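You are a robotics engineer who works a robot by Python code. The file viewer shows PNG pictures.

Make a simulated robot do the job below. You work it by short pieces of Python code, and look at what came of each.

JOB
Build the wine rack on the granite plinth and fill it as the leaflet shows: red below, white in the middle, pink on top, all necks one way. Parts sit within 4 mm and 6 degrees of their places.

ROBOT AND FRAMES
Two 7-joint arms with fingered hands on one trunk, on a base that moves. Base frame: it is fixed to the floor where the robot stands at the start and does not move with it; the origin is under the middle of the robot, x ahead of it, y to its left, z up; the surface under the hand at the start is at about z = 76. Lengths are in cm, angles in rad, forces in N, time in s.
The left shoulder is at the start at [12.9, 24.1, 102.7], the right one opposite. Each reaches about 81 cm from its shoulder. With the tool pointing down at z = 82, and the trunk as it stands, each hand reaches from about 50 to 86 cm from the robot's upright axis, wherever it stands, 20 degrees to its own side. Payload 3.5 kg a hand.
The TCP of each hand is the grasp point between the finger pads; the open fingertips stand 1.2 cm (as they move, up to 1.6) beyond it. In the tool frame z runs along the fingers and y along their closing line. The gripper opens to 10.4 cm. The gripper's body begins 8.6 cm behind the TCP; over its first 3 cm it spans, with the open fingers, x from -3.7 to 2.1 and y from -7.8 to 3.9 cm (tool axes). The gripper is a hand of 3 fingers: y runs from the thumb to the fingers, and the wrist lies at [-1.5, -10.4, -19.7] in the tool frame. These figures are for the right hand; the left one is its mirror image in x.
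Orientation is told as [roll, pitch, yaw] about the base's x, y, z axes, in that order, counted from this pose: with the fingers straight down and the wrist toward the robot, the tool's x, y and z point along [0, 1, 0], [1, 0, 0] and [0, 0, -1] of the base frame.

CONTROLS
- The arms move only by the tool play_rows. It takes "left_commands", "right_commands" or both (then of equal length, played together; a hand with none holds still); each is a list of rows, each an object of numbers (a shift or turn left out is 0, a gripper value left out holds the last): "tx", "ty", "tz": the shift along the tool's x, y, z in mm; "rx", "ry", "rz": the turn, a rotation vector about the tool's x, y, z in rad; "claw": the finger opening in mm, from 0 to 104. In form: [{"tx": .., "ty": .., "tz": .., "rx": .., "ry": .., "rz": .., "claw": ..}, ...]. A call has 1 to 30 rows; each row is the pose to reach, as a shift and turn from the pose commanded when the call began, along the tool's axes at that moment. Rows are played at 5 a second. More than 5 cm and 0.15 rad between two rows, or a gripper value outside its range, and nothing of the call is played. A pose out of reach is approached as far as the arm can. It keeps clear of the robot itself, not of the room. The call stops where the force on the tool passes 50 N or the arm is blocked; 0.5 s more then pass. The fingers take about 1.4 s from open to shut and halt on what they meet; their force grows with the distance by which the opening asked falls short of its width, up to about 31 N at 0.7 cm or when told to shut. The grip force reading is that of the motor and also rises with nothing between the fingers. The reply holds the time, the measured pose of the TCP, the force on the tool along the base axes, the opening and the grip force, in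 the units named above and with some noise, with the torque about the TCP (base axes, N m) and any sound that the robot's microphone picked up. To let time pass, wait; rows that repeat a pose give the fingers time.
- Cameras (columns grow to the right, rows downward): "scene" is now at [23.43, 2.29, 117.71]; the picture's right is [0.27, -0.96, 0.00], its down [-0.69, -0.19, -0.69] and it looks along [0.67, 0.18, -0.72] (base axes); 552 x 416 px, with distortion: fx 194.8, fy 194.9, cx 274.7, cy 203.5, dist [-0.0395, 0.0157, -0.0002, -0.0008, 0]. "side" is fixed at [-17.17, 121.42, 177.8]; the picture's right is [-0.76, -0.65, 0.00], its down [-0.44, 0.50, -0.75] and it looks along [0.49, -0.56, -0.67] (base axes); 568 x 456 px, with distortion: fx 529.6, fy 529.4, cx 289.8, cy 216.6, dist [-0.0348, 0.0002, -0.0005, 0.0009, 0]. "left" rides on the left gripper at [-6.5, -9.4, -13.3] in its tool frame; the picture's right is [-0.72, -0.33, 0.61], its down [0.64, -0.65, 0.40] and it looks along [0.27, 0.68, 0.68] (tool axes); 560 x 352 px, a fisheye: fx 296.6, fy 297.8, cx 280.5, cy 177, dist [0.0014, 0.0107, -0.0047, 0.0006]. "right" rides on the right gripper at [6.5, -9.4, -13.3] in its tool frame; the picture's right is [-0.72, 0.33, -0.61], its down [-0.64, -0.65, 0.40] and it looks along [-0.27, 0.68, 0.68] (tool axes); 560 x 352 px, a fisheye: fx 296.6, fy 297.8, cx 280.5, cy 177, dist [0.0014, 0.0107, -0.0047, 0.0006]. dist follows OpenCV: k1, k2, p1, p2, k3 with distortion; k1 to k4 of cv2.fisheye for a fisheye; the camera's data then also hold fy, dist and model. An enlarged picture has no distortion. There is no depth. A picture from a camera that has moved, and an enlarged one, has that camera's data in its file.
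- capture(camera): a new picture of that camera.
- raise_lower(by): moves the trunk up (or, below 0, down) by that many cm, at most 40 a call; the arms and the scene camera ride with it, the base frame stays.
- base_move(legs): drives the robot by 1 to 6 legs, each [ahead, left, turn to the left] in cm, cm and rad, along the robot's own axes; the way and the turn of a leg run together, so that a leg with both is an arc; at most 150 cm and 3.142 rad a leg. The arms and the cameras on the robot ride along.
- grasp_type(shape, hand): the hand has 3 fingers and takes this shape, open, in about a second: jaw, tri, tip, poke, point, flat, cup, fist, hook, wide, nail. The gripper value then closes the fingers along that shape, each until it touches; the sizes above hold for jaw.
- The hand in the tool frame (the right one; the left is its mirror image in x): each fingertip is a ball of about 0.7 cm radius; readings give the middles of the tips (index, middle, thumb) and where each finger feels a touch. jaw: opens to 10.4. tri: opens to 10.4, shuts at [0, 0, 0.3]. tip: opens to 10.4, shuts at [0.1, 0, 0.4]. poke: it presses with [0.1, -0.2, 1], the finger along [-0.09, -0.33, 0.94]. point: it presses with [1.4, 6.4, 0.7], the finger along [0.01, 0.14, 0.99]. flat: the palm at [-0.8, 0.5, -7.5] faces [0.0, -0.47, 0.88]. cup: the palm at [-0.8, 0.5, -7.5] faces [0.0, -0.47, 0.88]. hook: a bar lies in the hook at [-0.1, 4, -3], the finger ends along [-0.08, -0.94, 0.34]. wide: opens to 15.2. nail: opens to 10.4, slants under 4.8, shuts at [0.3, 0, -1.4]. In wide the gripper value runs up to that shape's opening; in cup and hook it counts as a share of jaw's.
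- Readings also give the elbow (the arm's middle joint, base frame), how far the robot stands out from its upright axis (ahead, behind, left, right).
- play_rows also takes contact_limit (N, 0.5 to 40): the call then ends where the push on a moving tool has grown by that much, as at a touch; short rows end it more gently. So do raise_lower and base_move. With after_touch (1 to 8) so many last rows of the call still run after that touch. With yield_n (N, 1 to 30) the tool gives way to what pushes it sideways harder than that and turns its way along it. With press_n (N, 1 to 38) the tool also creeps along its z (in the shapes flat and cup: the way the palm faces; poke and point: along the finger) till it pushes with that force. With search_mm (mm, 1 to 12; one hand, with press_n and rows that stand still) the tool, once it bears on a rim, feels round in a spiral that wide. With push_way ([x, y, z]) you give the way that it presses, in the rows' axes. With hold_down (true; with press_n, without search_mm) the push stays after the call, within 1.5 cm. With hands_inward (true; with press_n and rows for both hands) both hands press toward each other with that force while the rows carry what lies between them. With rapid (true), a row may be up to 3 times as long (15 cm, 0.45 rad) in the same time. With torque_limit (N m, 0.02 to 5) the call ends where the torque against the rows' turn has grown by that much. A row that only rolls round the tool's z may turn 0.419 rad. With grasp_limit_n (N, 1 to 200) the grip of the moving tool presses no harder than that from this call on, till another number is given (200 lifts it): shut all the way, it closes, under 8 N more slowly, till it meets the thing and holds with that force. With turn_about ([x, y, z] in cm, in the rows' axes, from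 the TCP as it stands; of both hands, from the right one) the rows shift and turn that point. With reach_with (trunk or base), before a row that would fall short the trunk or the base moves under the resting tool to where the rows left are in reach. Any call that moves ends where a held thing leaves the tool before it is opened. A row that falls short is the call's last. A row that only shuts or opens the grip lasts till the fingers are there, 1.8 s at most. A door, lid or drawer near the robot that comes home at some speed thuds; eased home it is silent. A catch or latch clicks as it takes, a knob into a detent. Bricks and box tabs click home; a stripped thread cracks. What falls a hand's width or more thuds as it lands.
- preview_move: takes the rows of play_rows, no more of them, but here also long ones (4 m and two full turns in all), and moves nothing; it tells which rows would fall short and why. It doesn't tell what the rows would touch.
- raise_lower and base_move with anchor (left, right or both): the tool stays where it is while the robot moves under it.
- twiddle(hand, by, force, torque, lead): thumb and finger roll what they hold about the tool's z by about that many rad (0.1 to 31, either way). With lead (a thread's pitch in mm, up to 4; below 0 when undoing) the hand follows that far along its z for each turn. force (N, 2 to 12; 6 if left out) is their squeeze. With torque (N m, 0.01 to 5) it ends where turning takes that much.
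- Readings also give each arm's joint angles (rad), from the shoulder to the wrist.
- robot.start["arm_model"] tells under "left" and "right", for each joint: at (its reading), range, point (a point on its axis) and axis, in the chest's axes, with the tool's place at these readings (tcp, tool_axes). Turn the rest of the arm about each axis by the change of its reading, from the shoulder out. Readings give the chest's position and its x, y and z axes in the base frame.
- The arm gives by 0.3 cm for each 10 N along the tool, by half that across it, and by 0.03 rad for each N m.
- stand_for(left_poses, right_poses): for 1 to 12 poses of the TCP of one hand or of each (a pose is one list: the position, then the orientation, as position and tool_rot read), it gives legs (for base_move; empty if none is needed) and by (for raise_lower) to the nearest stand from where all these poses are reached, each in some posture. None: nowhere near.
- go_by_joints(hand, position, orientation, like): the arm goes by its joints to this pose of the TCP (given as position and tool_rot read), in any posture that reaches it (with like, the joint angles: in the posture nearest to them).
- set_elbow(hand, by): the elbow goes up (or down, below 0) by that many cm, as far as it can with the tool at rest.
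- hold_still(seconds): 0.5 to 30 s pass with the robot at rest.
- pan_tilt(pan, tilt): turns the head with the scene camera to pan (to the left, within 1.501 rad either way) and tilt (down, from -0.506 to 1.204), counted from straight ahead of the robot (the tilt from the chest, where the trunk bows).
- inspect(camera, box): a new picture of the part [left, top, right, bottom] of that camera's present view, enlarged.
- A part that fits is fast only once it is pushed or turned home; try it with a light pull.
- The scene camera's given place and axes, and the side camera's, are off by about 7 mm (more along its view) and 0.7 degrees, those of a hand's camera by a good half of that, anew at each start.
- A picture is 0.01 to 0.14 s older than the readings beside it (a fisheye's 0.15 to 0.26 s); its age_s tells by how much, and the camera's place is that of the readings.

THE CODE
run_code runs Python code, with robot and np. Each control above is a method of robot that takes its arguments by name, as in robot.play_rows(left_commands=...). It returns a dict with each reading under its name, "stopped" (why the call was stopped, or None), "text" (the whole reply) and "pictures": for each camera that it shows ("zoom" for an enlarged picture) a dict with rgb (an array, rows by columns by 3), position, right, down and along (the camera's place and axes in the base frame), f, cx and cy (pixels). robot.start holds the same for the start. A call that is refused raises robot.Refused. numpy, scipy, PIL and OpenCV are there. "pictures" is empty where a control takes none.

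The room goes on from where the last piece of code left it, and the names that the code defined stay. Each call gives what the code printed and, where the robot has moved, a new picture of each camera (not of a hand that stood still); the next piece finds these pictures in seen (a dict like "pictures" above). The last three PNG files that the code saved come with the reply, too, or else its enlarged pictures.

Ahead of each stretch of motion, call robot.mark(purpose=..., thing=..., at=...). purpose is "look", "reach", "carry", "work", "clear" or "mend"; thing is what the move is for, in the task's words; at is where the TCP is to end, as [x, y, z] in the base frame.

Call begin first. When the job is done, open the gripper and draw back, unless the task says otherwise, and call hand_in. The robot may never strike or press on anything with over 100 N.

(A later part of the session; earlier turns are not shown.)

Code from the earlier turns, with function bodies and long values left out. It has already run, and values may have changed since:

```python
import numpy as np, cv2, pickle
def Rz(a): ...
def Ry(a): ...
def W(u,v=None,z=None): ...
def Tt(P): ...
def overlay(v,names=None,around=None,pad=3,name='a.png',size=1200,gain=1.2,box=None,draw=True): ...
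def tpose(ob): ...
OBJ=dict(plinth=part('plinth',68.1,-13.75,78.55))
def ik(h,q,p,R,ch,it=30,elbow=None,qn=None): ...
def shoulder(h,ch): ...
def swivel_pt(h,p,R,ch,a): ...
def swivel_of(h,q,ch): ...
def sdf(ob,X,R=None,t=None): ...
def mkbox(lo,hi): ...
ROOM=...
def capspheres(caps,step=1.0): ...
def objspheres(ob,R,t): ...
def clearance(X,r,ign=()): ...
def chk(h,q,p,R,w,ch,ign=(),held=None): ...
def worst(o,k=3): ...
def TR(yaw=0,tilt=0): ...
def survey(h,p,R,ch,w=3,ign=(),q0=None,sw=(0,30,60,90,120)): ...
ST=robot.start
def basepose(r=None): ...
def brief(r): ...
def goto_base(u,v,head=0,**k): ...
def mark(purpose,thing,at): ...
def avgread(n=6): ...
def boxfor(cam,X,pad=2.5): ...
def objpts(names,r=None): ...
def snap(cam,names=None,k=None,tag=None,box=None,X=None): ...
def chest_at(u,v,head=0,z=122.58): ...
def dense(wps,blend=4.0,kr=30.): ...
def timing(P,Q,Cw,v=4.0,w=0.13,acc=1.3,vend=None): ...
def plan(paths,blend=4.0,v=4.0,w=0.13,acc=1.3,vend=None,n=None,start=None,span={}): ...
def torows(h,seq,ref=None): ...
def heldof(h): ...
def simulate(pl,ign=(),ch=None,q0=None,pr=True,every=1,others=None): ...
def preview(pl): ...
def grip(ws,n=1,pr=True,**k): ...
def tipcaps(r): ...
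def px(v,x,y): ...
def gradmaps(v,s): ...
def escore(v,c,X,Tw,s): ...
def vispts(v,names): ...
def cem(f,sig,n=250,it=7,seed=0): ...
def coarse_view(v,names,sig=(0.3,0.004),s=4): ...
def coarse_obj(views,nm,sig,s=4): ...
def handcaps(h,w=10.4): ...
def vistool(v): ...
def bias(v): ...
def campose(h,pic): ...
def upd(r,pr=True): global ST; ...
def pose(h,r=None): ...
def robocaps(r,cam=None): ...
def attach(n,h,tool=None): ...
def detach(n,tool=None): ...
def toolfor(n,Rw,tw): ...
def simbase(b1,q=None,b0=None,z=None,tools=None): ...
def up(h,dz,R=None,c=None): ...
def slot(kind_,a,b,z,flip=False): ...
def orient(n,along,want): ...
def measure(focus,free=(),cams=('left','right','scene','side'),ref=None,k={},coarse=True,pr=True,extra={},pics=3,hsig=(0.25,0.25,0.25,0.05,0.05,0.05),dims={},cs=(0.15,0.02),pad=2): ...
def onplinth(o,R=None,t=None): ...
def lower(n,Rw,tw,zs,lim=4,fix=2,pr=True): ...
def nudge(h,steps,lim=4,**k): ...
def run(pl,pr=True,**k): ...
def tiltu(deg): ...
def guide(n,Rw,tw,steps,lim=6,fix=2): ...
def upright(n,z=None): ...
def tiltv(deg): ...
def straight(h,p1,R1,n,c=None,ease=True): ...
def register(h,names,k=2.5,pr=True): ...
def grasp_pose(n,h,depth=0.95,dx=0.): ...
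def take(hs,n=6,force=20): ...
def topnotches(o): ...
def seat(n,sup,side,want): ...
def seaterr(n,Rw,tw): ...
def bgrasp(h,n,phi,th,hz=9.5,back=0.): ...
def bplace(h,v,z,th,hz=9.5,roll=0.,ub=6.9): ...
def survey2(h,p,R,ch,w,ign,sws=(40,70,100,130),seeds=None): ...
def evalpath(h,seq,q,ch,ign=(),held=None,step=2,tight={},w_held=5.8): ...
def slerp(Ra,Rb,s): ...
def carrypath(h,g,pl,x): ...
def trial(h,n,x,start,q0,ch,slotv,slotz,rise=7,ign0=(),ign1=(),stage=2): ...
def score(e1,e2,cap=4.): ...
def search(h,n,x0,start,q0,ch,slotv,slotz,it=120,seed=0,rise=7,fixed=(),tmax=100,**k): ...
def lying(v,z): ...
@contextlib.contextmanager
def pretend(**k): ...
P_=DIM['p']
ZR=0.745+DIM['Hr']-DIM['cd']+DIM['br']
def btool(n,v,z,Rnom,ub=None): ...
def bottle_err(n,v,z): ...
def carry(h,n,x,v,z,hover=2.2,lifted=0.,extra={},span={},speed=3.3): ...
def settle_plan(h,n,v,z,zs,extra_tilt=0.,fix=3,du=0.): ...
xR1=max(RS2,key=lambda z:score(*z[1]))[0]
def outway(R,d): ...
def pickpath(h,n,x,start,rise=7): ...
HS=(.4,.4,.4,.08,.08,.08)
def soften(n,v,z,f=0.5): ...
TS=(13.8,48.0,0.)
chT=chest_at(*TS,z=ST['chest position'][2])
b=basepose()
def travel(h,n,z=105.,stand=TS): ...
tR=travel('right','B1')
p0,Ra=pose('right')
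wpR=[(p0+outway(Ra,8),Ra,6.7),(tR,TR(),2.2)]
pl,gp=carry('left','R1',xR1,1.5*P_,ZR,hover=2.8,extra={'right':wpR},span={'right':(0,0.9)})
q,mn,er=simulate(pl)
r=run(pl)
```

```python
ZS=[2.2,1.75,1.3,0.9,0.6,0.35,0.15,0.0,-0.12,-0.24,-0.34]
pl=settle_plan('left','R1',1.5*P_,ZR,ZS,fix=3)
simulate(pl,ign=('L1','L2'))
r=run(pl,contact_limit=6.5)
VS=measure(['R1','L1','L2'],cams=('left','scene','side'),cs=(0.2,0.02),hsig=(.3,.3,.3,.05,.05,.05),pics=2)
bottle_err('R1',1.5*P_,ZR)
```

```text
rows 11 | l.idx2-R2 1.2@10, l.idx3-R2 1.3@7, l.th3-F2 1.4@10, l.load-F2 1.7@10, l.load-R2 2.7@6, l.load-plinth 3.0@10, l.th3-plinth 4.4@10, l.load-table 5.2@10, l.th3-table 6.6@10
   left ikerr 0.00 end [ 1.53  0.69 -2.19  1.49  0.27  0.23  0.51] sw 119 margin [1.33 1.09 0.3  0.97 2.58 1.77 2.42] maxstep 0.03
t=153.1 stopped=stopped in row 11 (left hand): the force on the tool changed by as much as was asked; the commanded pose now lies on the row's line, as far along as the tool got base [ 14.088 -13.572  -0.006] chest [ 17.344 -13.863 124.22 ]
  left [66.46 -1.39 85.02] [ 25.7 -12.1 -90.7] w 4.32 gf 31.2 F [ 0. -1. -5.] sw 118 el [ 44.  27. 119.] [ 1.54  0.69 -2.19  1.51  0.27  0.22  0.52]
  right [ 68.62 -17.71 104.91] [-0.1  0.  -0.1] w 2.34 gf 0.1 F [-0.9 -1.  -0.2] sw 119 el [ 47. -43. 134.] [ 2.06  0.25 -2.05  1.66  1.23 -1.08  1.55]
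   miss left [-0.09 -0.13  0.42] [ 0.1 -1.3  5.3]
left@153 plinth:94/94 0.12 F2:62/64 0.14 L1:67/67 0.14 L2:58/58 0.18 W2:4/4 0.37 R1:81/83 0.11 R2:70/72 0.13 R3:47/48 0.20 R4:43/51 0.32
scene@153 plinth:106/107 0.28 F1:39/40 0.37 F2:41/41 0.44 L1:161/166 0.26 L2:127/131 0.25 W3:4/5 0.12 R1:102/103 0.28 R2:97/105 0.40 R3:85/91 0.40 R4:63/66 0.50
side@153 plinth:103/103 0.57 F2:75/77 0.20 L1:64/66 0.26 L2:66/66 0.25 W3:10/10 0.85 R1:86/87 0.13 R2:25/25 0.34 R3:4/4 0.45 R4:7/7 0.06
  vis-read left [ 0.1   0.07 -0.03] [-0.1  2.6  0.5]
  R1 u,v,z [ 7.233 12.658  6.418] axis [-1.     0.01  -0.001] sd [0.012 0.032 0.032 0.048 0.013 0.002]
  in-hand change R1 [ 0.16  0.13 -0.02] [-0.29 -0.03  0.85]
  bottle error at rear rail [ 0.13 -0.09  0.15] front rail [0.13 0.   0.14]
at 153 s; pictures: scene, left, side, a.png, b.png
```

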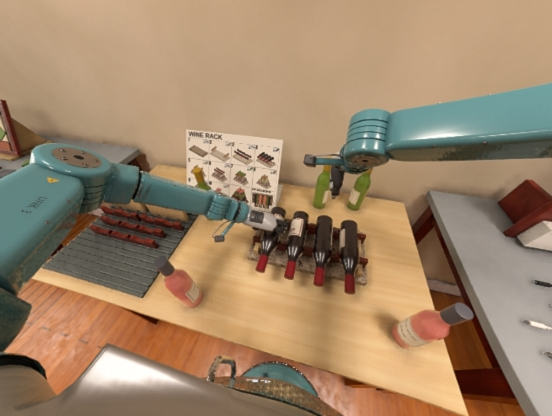

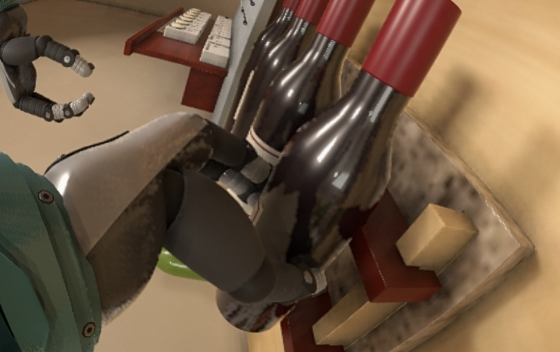

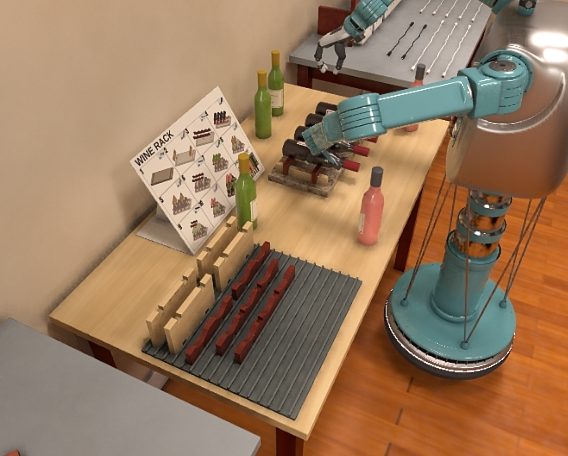

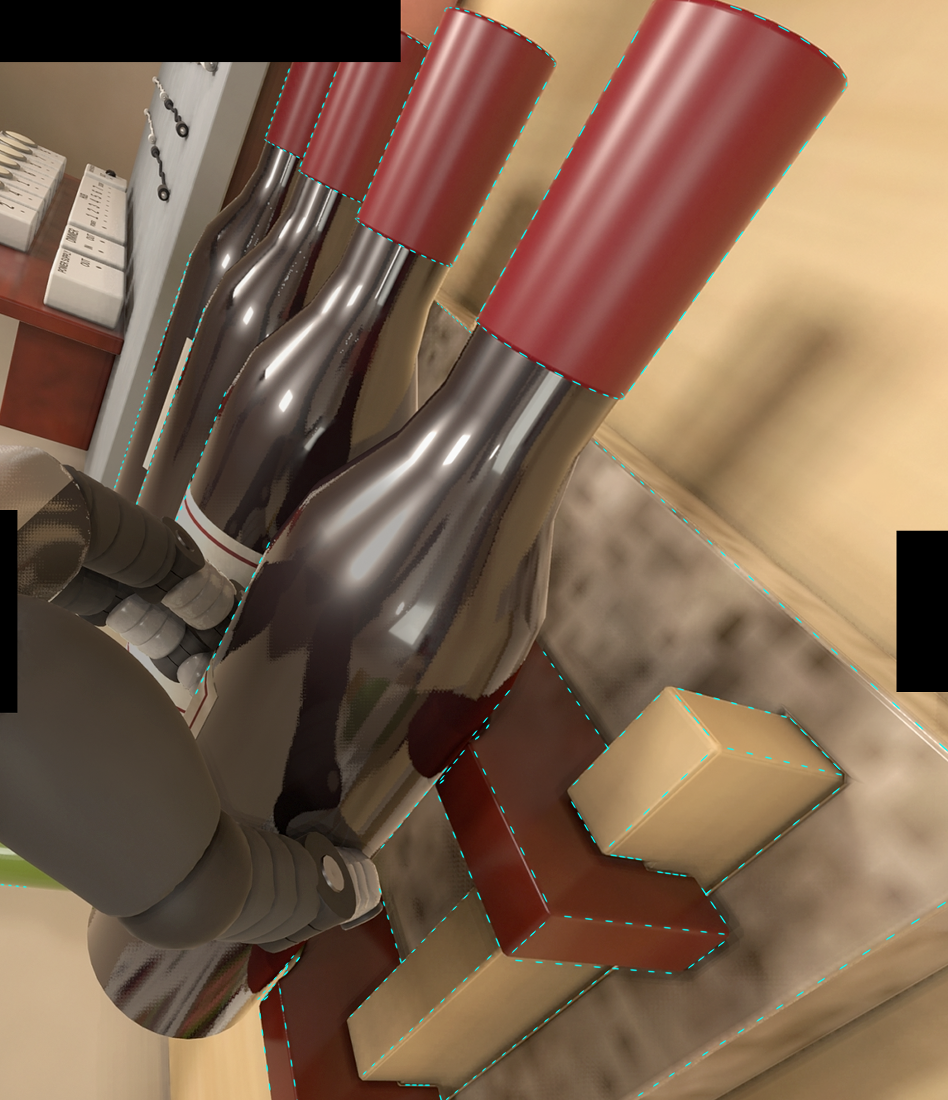

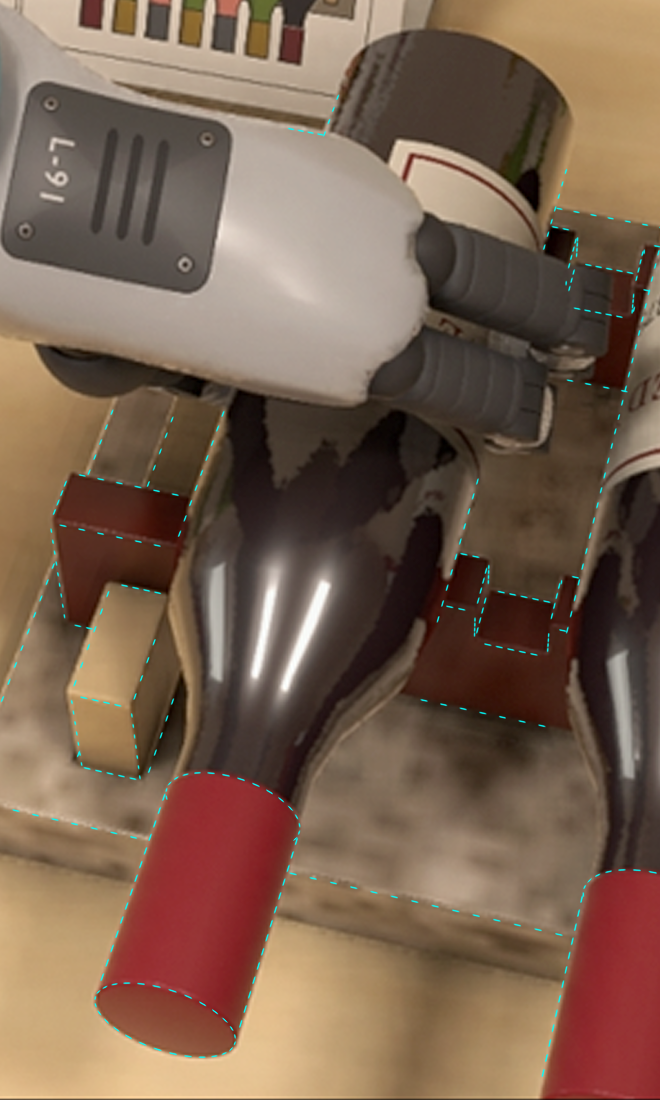

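```python
UB=7.05
nudge('left',[(-0.12,0.03,0.0),(-0.2,0.06,-0.1),(-0.2,0.06,-0.18)],lim=7)
detach('R1')
mark('clear','red bottle',pose('left')[0]+[0,0,8])
grip({'left':6.7})
LB=(.3,.3,.3,.03,.03,.03)
VS=measure(['R1'],free=['R1'],cams=('left','right','scene','side'),cs=(0.2,0.02),extra={'R1':LB},pics=0)
bottle_err('R1',1.5*P_,ZR)
tL=travel('left','B2');p0,Ra=pose('left')
pl=plan({'left':[(p0+outway(Ra,8),Ra,6.7),(tL,TR(),2.2)]},blend=6)
q,mn,er=simulate(pl)
chT,tl=simbase(list(TS),q)
```

```text
t=153.9 stopped=None F [ 1.5 -2.4 -2.2] M [-0.04  0.02  0.14] moved [-0.36  0.03 -0.1 ]
t=156.2 stopped=None base [ 14.088 -13.572  -0.006] chest [ 17.329 -13.88  124.22 ]
  left [66.23 -1.28 84.93] [ 25.7 -12.1 -90.7] w 6.84 gf 0.2 F [-1.3 -0.6 -0.8] sw 118 el [ 44.  27. 119.] [ 1.54  0.69 -2.19  1.52  0.27  0.22  0.52]
  right [ 68.61 -17.72 104.92] [-0.1  0.  -0.1] w 2.34 gf 0.1 F [ 0.4 -0.7 -0.1] sw 119 el [ 47. -43. 134.] [ 2.06  0.25 -2.05  1.66  1.23 -1.08  1.55]
   tips left [[-0.6, 4.12, 0.43], [1.1, 4.08, 0.42], [0.02, -4.3, 0.28]] []
left@156 plinth:82/82 0.13 F2:61/62 0.10 L1:67/67 0.18 L2:46/46 0.32 W2:5/5 0.28 R1:71/73 0.09 R2:62/64 0.12 R3:47/48 0.24 R4:44/49 0.28
right@156 plinth:37/38 0.15 F2:14/20 0.29 L1:57/57 0.23 L2:68/71 0.21 R1:38/39 0.38 R2:46/47 0.27 R3:4/4 0.11
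scene@156 plinth:34/35 0.34 F2:29/30 0.19 L1:57/57 0.24 L2:31/31 0.23 R1:102/105 0.27 R2:42/46 0.37
side@156 plinth:16/16 0.24 F2:35/35 0.10 L1:37/37 0.30 L2:55/55 0.19 R1:82/83 0.19 R2:24/24 0.30
  vis-read left [0.16 0.06 0.1 ] [ 0.   0.4 -0.4]
  vis-read right [ 0.    0.01 -0.03] [ 0.5 -0.   0.7]
  R1 u,v,z [ 7.081 12.76   6.352] axis [-1.     0.001  0.002] sd [0.011 0.019 0.024 0.029 0.008 0.001]
  bottle error at rear rail [ 0.03 -0.    0.09] front rail [0.03 0.01 0.12]
rows 17 | l.th3-R1 0.4@0, l.idx3-R2 1.3@0, l-r 2.1@16, l.th3-L1 2.3@0, l.th3-F2 2.6@0, l.idx3-R1 3.8@2, l.th3-L2 4.8@0, l.th3-plinth 5.6@0, l.th3-table 7.7@0
   left ikerr 0.01 end [ 2.14  0.63 -2.16  1.87  1.17 -0.98  1.43] sw 117 margin [0.82 1.03 0.2  0.54 1.69 1.03 1.58] maxstep 0.13
drive: l.mid3-W1 4.1, l.idx3-W1 4.1, r.idx3-W1 4.4, r.mid3-W1 4.4
at 156 s; pictures: scene, left, side, 1060_zoom.png, 1061_zoom.png, 1063_zoom.png
```

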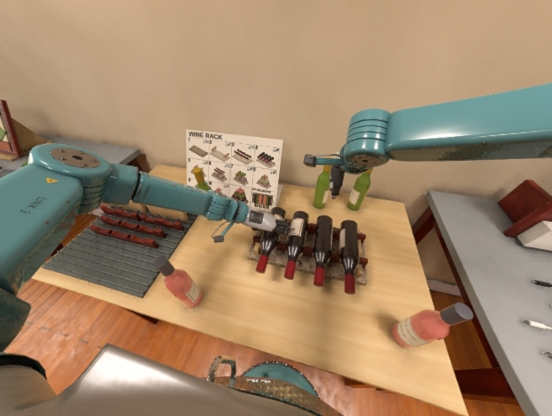

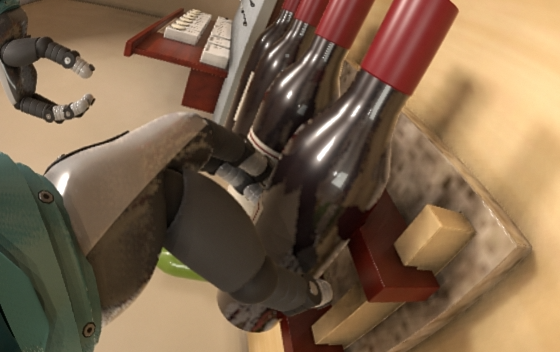

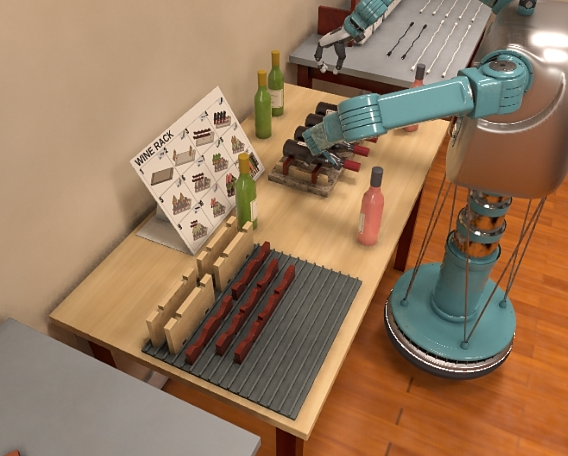

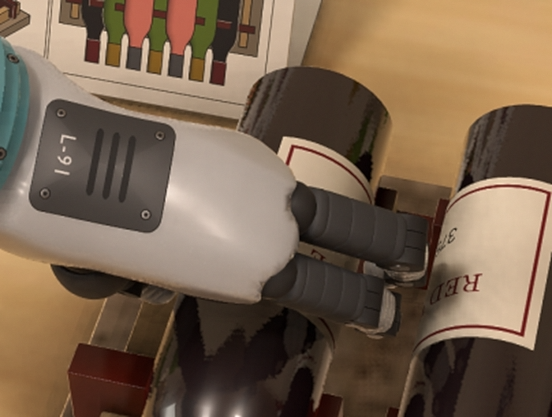

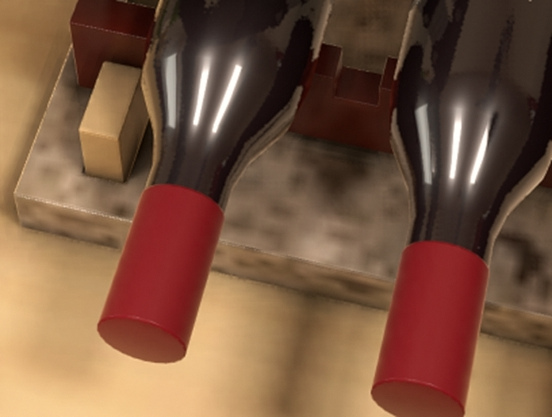

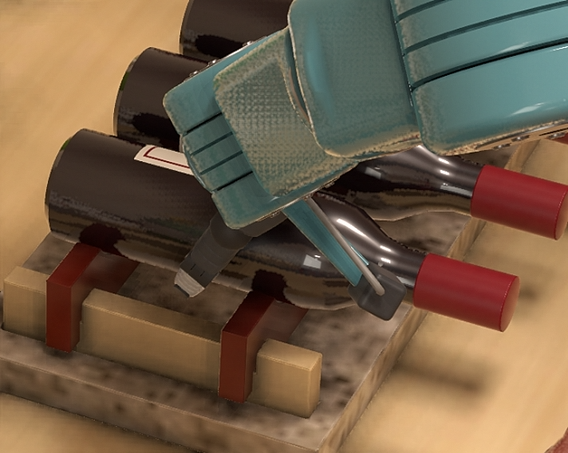

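```python
tL=travel('left','B2')+W(0,1.0,0);p0,Ra=pose('left')
pl=plan({'left':[(p0+outway(Ra,8),Ra,6.7),(tL,TR(),2.2)]},blend=6)
q,mn,er=simulate(pl);preview(pl)
mark('clear','red bottle',tL)
r=run(pl)
UPP=[.15,.15,.03,.001,.001,.01]
fr=['L1','L2','F1','F2','R1','R2','R3','R4']
VS=measure(fr,free=fr,extra={**{n:UPP for n in fr[:4]},**{n:(.15,.15,.1,.01,.01,.01) for n in fr[4:]}},cs=(0.1,0.005),pics=3)
```

```text
rows 17 | l.th3-R1 0.4@0, l.idx3-R2 1.3@0, l.th3-L1 2.3@0, l.th3-F2 2.6@0, l-r 3.1@16, l.idx3-R1 3.8@2, l.th3-L2 4.8@0, l.th3-plinth 5.6@0, l.th3-table 7.7@0
   left ikerr 0.01 end [ 2.16  0.65 -2.19  1.88  1.17 -0.96  1.41] sw 117 margin [0.81 1.05 0.2  0.54 1.69 1.05 1.59] maxstep 0.13
preview: every row is in reach
left fingertips at the last pose, as now bent (base frame): [[68.8, 22.3, 104.5], [68.4, 23.9, 104.5], [60.7, 20.6, 104.6]]
t=159.9 stopped=None base [ 14.088 -13.572  -0.006] chest [ 17.326 -13.889 124.22 ]
  left [ 68.01   3.03 104.84] [-0.  -0.3 -0.1] w 2.23 gf 0.1 F [-0.5 -0.6  0. ] sw 113 el [ 43.  27. 133.] [ 2.09  0.68 -2.09  1.89  1.13 -1.03  1.4 ]
  right [ 68.61 -17.72 104.92] [-0.1  0.  -0.1] w 2.34 gf 0.0 F [0.6 0.3 0.8] sw 119 el [ 47. -43. 134.] [ 2.06  0.25 -2.05  1.66  1.23 -1.08  1.55]
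   miss left [-0.48 -0.23 -0.16] [-0.7 -4.6 -2.4]
left@160 plinth:102/107 0.35 F2:99/99 0.21 L1:98/102 0.31 L2:124/141 0.32 W2:63/66 0.32 W3:21/26 0.85 R1:69/108 0.25 R2:77/112 0.35 R3:43/61 0.52 R4:31/34 0.34
right@160 plinth:114/114 0.20 F2:42/43 0.25 L1:127/127 0.15 L2:147/151 0.24 W2:76/78 0.22 R1:84/84 0.29 R2:116/117 0.12 R3:93/98 0.19 R4:57/60 0.28
scene@160 plinth:163/166 0.28 F1:53/54 0.13 F2:58/58 0.21 L1:162/166 0.23 L2:166/166 0.21 W2:3/3 0.83 W3:6/7 0.93 R1:138/139 0.38 R2:136/138 0.27 R3:134/138 0.31 R4:136/138 0.41
side@160 plinth:160/167 0.23 F1:6/6 0.26 F2:90/97 0.22 L1:63/66 0.20 L2:66/66 0.31 W2:33/33 0.59 W3:14/14 0.69 R1:131/131 0.23 R2:95/95 0.26 R3:102/104 0.20 R4:106/106 0.19 P1:73/73 0.16
  vis-read left [0.31 0.03 0.02] [  3.   -5.1 -13.6]
  vis-read right [ 0.05 -0.06  0.08] [-1.7 -0.5  2.2]
  L1 u,v,z [-4.764 -0.112  0.656] yaw 0.13 up-lean(u,v) [-0.08 -0.15] deg sd [0.01  0.011 0.018 0.001 0.001 0.001]
  L2 u,v,z [ 4.785 -0.101  0.683] yaw 0.10 up-lean(u,v) [ 0.08 -0.06] deg sd [0.011 0.01  0.018 0.001 0.001 0.001]
  F1 u,v,z [  0.014 -17.143  -1.153] yaw -0.17 up-lean(u,v) [-0.08  0.02] deg sd [0.034 0.025 0.029 0.001 0.001 0.003]
  F2 u,v,z [-0.045 16.991 -1.12 ] yaw -0.00 up-lean(u,v) [ 0.04 -0.13] deg sd [0.011 0.011 0.016 0.001 0.001 0.002]
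  R1 u,v,z [ 7.096 12.652  6.352] axis [-1.     0.001 -0.   ] sd [0.011 0.013 0.025 0.01  0.003 0.001]
  R2 u,v,z [7.198 4.203 6.421] axis [-1.    -0.002 -0.003] sd [0.009 0.013 0.037 0.01  0.003 0.001]
  R3 u,v,z [ 7.208 -4.444  6.067] axis [-1.     0.003  0.011] sd [0.013 0.019 0.037 0.01  0.003 0.001]
  R4 u,v,z [  7.061 -12.844   6.27 ] axis [-1.    -0.     0.004] sd [0.02  0.026 0.038 0.01  0.004 0.002]
at 160 s; pictures: scene, left, side, a.png, b.png, c.png
```

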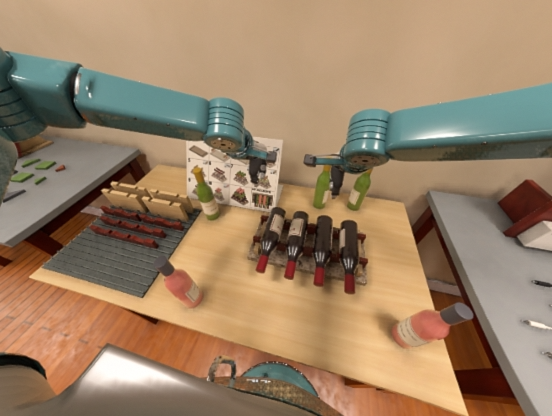

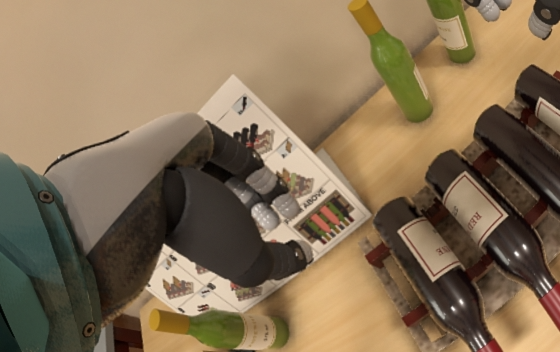

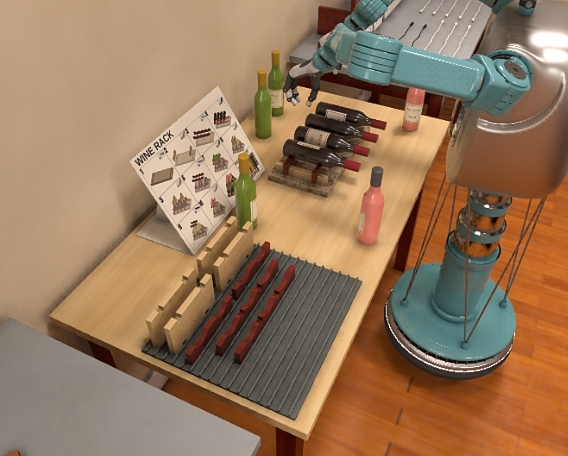

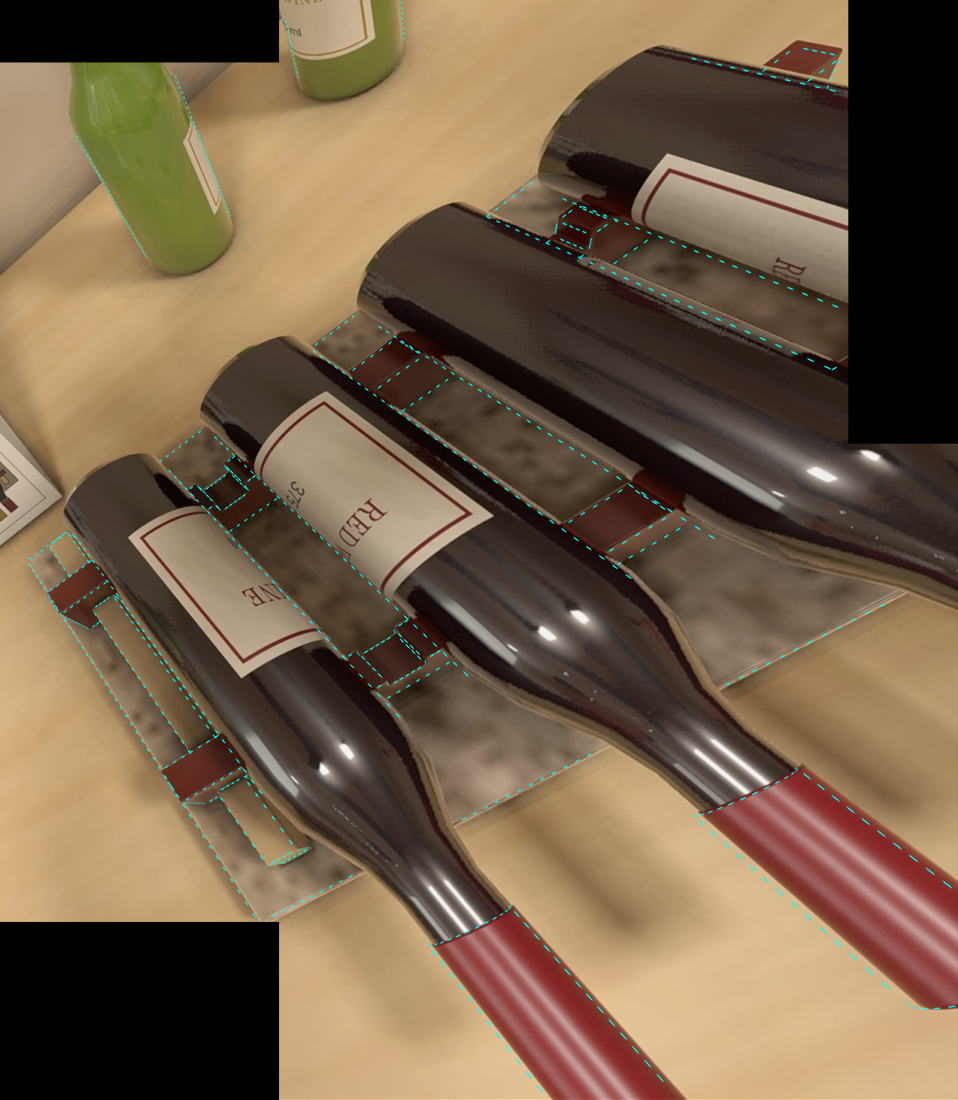

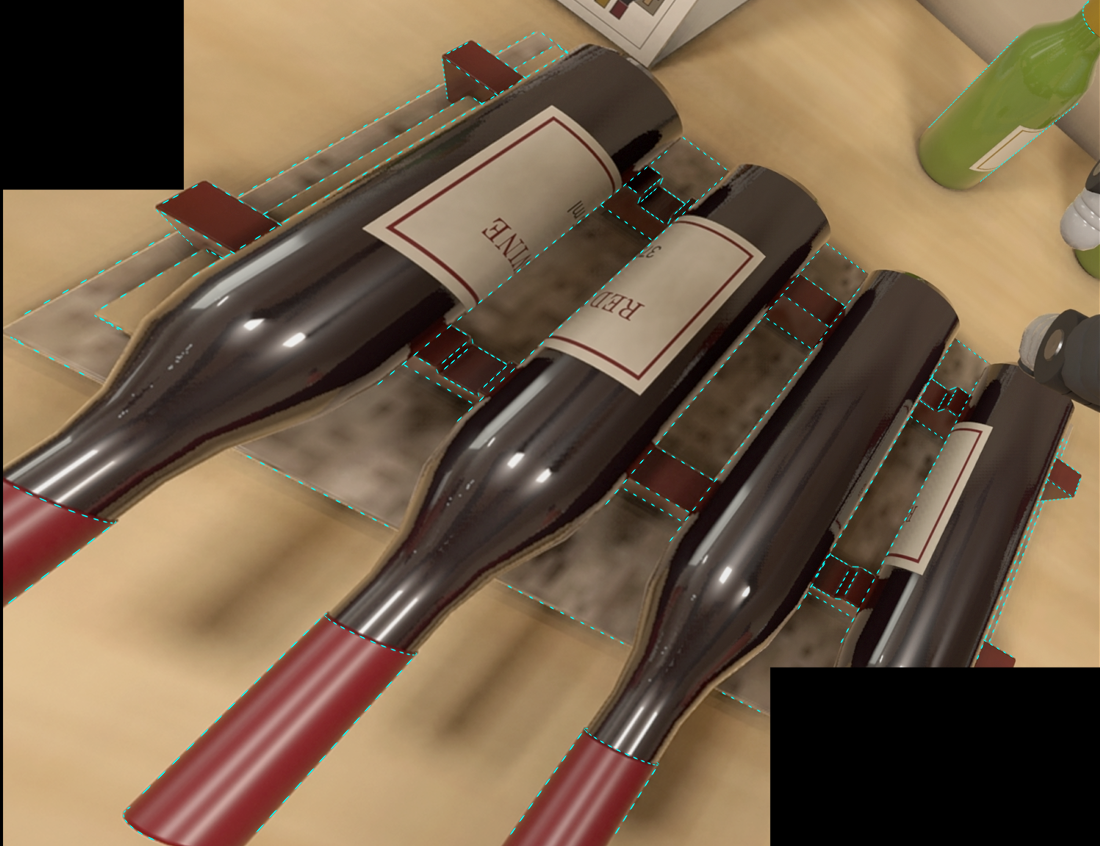

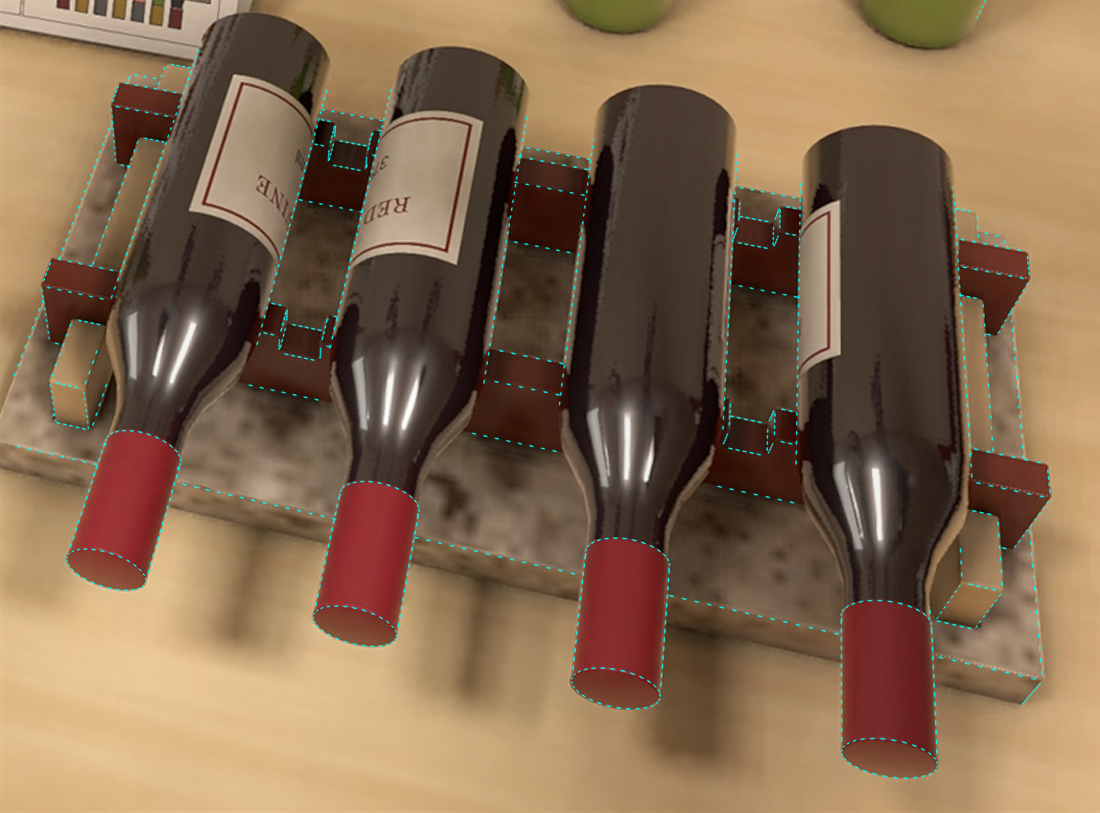

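```python
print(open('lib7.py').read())
for n in ('L1','L2'): upright(n,0.73)
for n in ('F1','F2'): upright(n,-1.12)
SL={'R1':1.5*P_,'R2':P_/2,'R3':-P_/2,'R4':-1.5*P_}
for n,v in SL.items():
    u=(OBJ['plinth']['R']@Rz(-np.pi/2)).T@(OBJ[n]['t']-OBJ['plinth']['t']);OBJ[n]=lying(v-0.04,6.32);OBJ[n]['t']+=W(u[0]-UB,0,0)
upd(ST)
VS=measure(fr,free=fr,cams=('right','scene','side'),extra={**{n:(.1,.1,.02,.001,.001,.005) for n in fr[:4]},**{n:(.15,.08,.03,.01,.003,.003) for n in fr[4:]}},cs=(0.05,0.003),pics=0)
v=register('left',fr+['plinth']);overlay(v,around=fr,name='a.png');
```

```text
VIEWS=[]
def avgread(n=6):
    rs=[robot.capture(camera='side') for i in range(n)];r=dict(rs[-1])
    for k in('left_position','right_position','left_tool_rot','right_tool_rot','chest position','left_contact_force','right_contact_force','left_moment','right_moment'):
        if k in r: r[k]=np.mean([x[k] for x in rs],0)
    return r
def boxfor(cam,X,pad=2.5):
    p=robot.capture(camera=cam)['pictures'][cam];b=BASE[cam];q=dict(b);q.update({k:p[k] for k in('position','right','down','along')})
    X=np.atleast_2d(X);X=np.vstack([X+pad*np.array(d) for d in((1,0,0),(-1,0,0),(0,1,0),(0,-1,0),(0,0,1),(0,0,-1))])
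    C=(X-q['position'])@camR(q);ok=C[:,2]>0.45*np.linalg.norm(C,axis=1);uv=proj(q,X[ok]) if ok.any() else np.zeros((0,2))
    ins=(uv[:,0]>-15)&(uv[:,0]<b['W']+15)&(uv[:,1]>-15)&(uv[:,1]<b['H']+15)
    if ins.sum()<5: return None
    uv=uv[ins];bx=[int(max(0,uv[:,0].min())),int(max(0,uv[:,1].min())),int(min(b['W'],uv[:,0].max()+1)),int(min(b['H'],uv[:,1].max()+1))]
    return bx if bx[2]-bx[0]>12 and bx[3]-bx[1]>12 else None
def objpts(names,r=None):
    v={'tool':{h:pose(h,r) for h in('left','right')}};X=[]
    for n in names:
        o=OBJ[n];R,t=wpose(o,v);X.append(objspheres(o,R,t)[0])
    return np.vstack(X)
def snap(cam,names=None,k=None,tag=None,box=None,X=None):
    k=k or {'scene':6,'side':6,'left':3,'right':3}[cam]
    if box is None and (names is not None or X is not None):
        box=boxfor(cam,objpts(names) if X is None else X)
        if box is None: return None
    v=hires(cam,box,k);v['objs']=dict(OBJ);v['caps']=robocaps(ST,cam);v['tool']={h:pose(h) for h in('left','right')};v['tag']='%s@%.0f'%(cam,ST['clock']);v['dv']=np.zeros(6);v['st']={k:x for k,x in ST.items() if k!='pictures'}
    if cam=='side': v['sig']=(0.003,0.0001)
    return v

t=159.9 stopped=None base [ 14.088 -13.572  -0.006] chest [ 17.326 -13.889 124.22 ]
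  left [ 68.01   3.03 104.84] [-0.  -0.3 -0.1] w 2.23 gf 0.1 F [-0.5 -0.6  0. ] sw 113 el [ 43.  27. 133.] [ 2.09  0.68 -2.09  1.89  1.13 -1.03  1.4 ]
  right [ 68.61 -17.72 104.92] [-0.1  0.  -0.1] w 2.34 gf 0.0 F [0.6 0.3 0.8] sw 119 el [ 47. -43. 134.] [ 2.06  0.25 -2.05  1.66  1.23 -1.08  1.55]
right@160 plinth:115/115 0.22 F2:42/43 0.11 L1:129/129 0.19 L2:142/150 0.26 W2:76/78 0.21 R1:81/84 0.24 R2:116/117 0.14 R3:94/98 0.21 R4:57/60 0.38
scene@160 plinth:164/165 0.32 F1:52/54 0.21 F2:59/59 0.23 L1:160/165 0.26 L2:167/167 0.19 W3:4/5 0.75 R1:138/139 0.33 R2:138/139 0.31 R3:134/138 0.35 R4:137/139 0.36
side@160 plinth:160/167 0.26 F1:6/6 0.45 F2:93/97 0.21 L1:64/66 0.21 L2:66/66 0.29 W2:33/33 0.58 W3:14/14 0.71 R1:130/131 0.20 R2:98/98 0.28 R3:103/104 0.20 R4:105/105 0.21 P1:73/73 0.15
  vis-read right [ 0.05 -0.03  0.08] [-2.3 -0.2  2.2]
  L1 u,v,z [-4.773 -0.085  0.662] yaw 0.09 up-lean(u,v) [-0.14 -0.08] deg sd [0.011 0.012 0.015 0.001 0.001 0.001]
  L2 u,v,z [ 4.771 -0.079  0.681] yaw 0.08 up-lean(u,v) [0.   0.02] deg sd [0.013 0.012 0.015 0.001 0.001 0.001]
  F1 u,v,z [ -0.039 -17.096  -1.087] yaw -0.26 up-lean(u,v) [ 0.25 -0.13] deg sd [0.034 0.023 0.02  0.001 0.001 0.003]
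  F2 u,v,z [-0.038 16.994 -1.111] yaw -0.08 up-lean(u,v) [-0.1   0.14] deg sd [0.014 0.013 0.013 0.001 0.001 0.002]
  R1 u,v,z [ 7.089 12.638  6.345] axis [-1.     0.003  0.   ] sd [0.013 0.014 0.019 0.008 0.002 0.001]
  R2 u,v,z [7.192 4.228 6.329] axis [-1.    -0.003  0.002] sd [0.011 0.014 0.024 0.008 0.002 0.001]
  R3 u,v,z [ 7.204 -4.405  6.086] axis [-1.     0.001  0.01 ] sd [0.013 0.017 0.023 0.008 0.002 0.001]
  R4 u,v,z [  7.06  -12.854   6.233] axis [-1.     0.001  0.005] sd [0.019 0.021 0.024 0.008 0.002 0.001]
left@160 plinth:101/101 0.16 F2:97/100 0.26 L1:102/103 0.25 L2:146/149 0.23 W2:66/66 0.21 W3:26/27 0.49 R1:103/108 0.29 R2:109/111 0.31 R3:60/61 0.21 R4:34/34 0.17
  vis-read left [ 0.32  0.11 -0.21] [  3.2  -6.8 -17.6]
at 160 s; pictures: a.png
```

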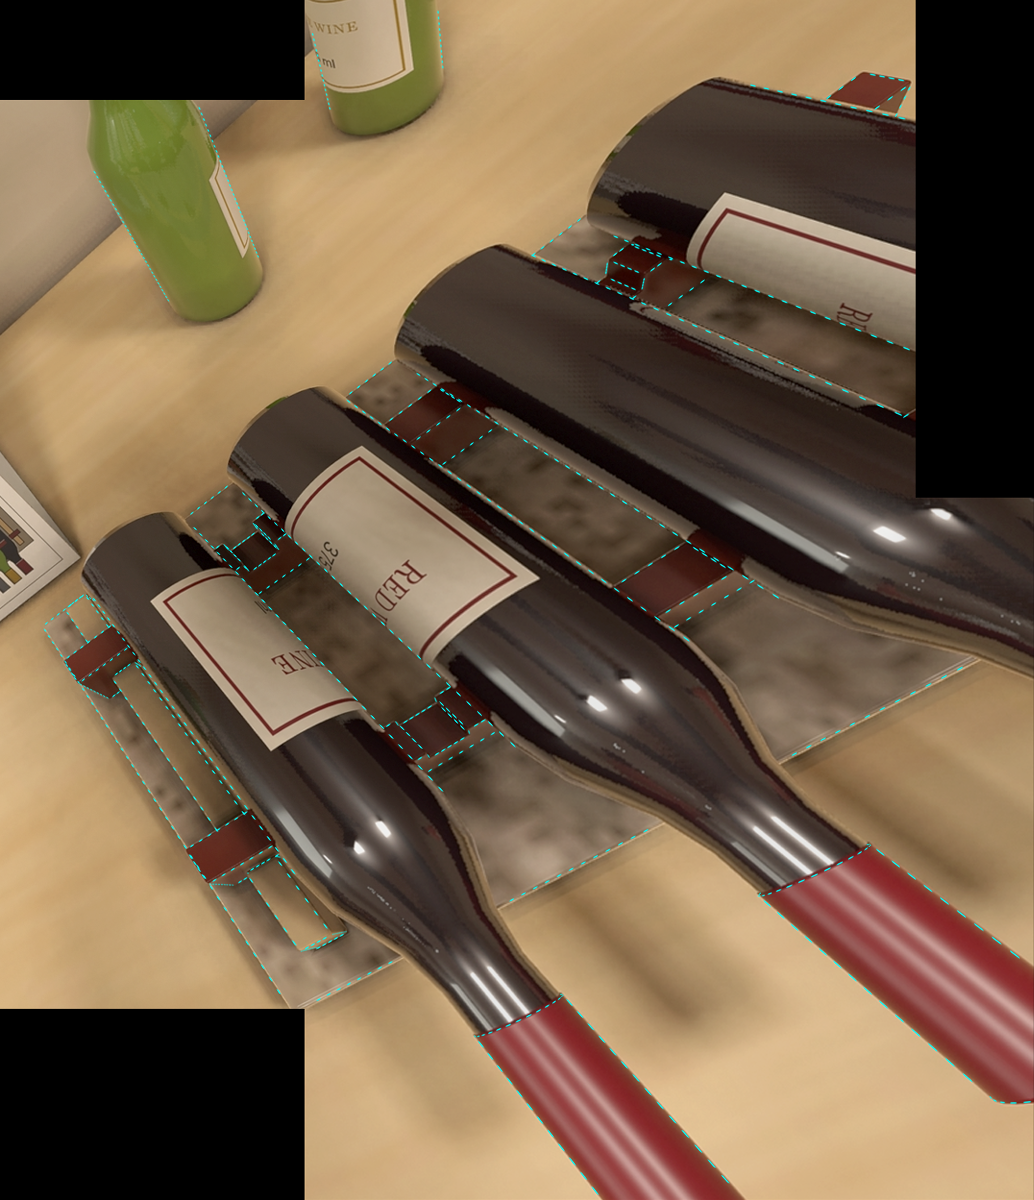

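```python
for n in ('L1','L2'): upright(n,0.70)
for n in ('F1','F2'): upright(n,-1.12)
for n,v in SL.items():
    u=(OBJ['plinth']['R']@Rz(-np.pi/2)).T@(OBJ[n]['t']-OBJ['plinth']['t']);OBJ[n]=lying(v-0.08,6.29);OBJ[n]['t']+=W(u[0]-UB,0,0)
upd(ST,False)
simbase(list(TS))
mark('reach','boards',grasp_pose('B1','right')[0])
goto_base(TS[0],TS[1])
VS=measure(['B1','B2','B3','B4'],free=['B1','B2','B3','B4'],ref=['M1','M2','S1','S2','W1','P1','plinth'],extra={n:(.1,.1,.03,.002,.002,.005) for n in('B1','B2','B3','B4')},cs=(0.1,0.003),pics=3)
for n in('B1','B2','B3','B4'): print(n,tpose(OBJ[n]).round(2))
```

```text
drive: r.idx3-W1 4.4, r.mid3-W1 4.4, l.mid3-W1 4.5, l.idx3-W1 4.7
t=163.2 stopped=None base [13.763 47.465 -0.01 ] chest [ 17.327  47.626 124.33 ]
  left [ 68.02  64.77 104.73] [-0.1 -0.3  0.1] w 2.19 gf 0.2 F [-0.2  0.3  0.6] sw 112 el [ 43.  89. 133.] [ 2.09  0.68 -2.09  1.89  1.13 -1.03  1.4 ]
  right [ 68.66  43.93 104.96] [-0.2  0.   0.2] w 2.34 gf 0.1 F [0.2 0.5 1.1] sw 120 el [ 47.  18. 134.] [ 2.06  0.25 -2.05  1.66  1.23 -1.08  1.55]
left@163 M1:141/195 0.25 M2:216/273 0.19 S1:102/138 0.29 S2:121/171 0.30 B1:101/188 0.42 B2:98/192 0.35 B3:93/201 0.36 B4:84/192 0.10 W1:14/15 0.30
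right@163 M1:182/182 0.13 M2:248/265 0.37 S1:155/162 0.18 S2:137/138 0.21 B1:191/192 0.16 B2:187/189 0.24 B3:187/192 0.21 B4:192/201 0.17 W1:6/6 0.12
scene@163 M2:133/133 0.18 S1:139/139 0.22 S2:162/164 0.19 B1:192/195 0.20 B2:192/203 0.21 B3:164/165 0.25 B4:176/182 0.31
side@163 M1:101/101 0.14 M2:90/90 0.14 S2:95/120 0.20 B1:17/17 0.11 B2:86/98 0.28 B3:10/10 0.05 B4:92/100 0.28 W1:22/23 0.37
  vis-read left [0.01 0.06 0.05] [ 0.4 -1.8 -1.3]
  vis-read right [-0.03 -0.36  0.03] [-3.7 -1.7  2.1]
  B1 u,v,z [ 0.072 57.842 -1.539] yaw 0.01 up-lean(u,v) [-0.13  0.06] deg sd [0.015 0.013 0.02  0.001 0.002 0.001]
  B2 u,v,z [ 0.071 77.85  -1.53 ] yaw -0.03 up-lean(u,v) [-0.11  0.08] deg sd [0.012 0.015 0.018 0.001 0.001 0.001]
  B3 u,v,z [ 4.842 57.867 -1.542] yaw 0.20 up-lean(u,v) [-0.51 -0.15] deg sd [0.02  0.016 0.021 0.002 0.002 0.001]
  B4 u,v,z [ 4.776 77.837 -1.564] yaw -0.09 up-lean(u,v) [-0.09  0.12] deg sd [0.014 0.016 0.018 0.001 0.001 0.001]
B1 [68.19 43.8  76.6  -0.13  0.06 90.01]
B2 [68.19 63.81 76.61 -0.11  0.08 89.97]
B3 [72.96 43.83 76.59 -0.51 -0.15 90.19]
B4 [72.89 63.8  76.57 -0.09  0.12 89.91]
at 163 s; pictures: scene, right, left, side, a.png, b.png, c.png
```

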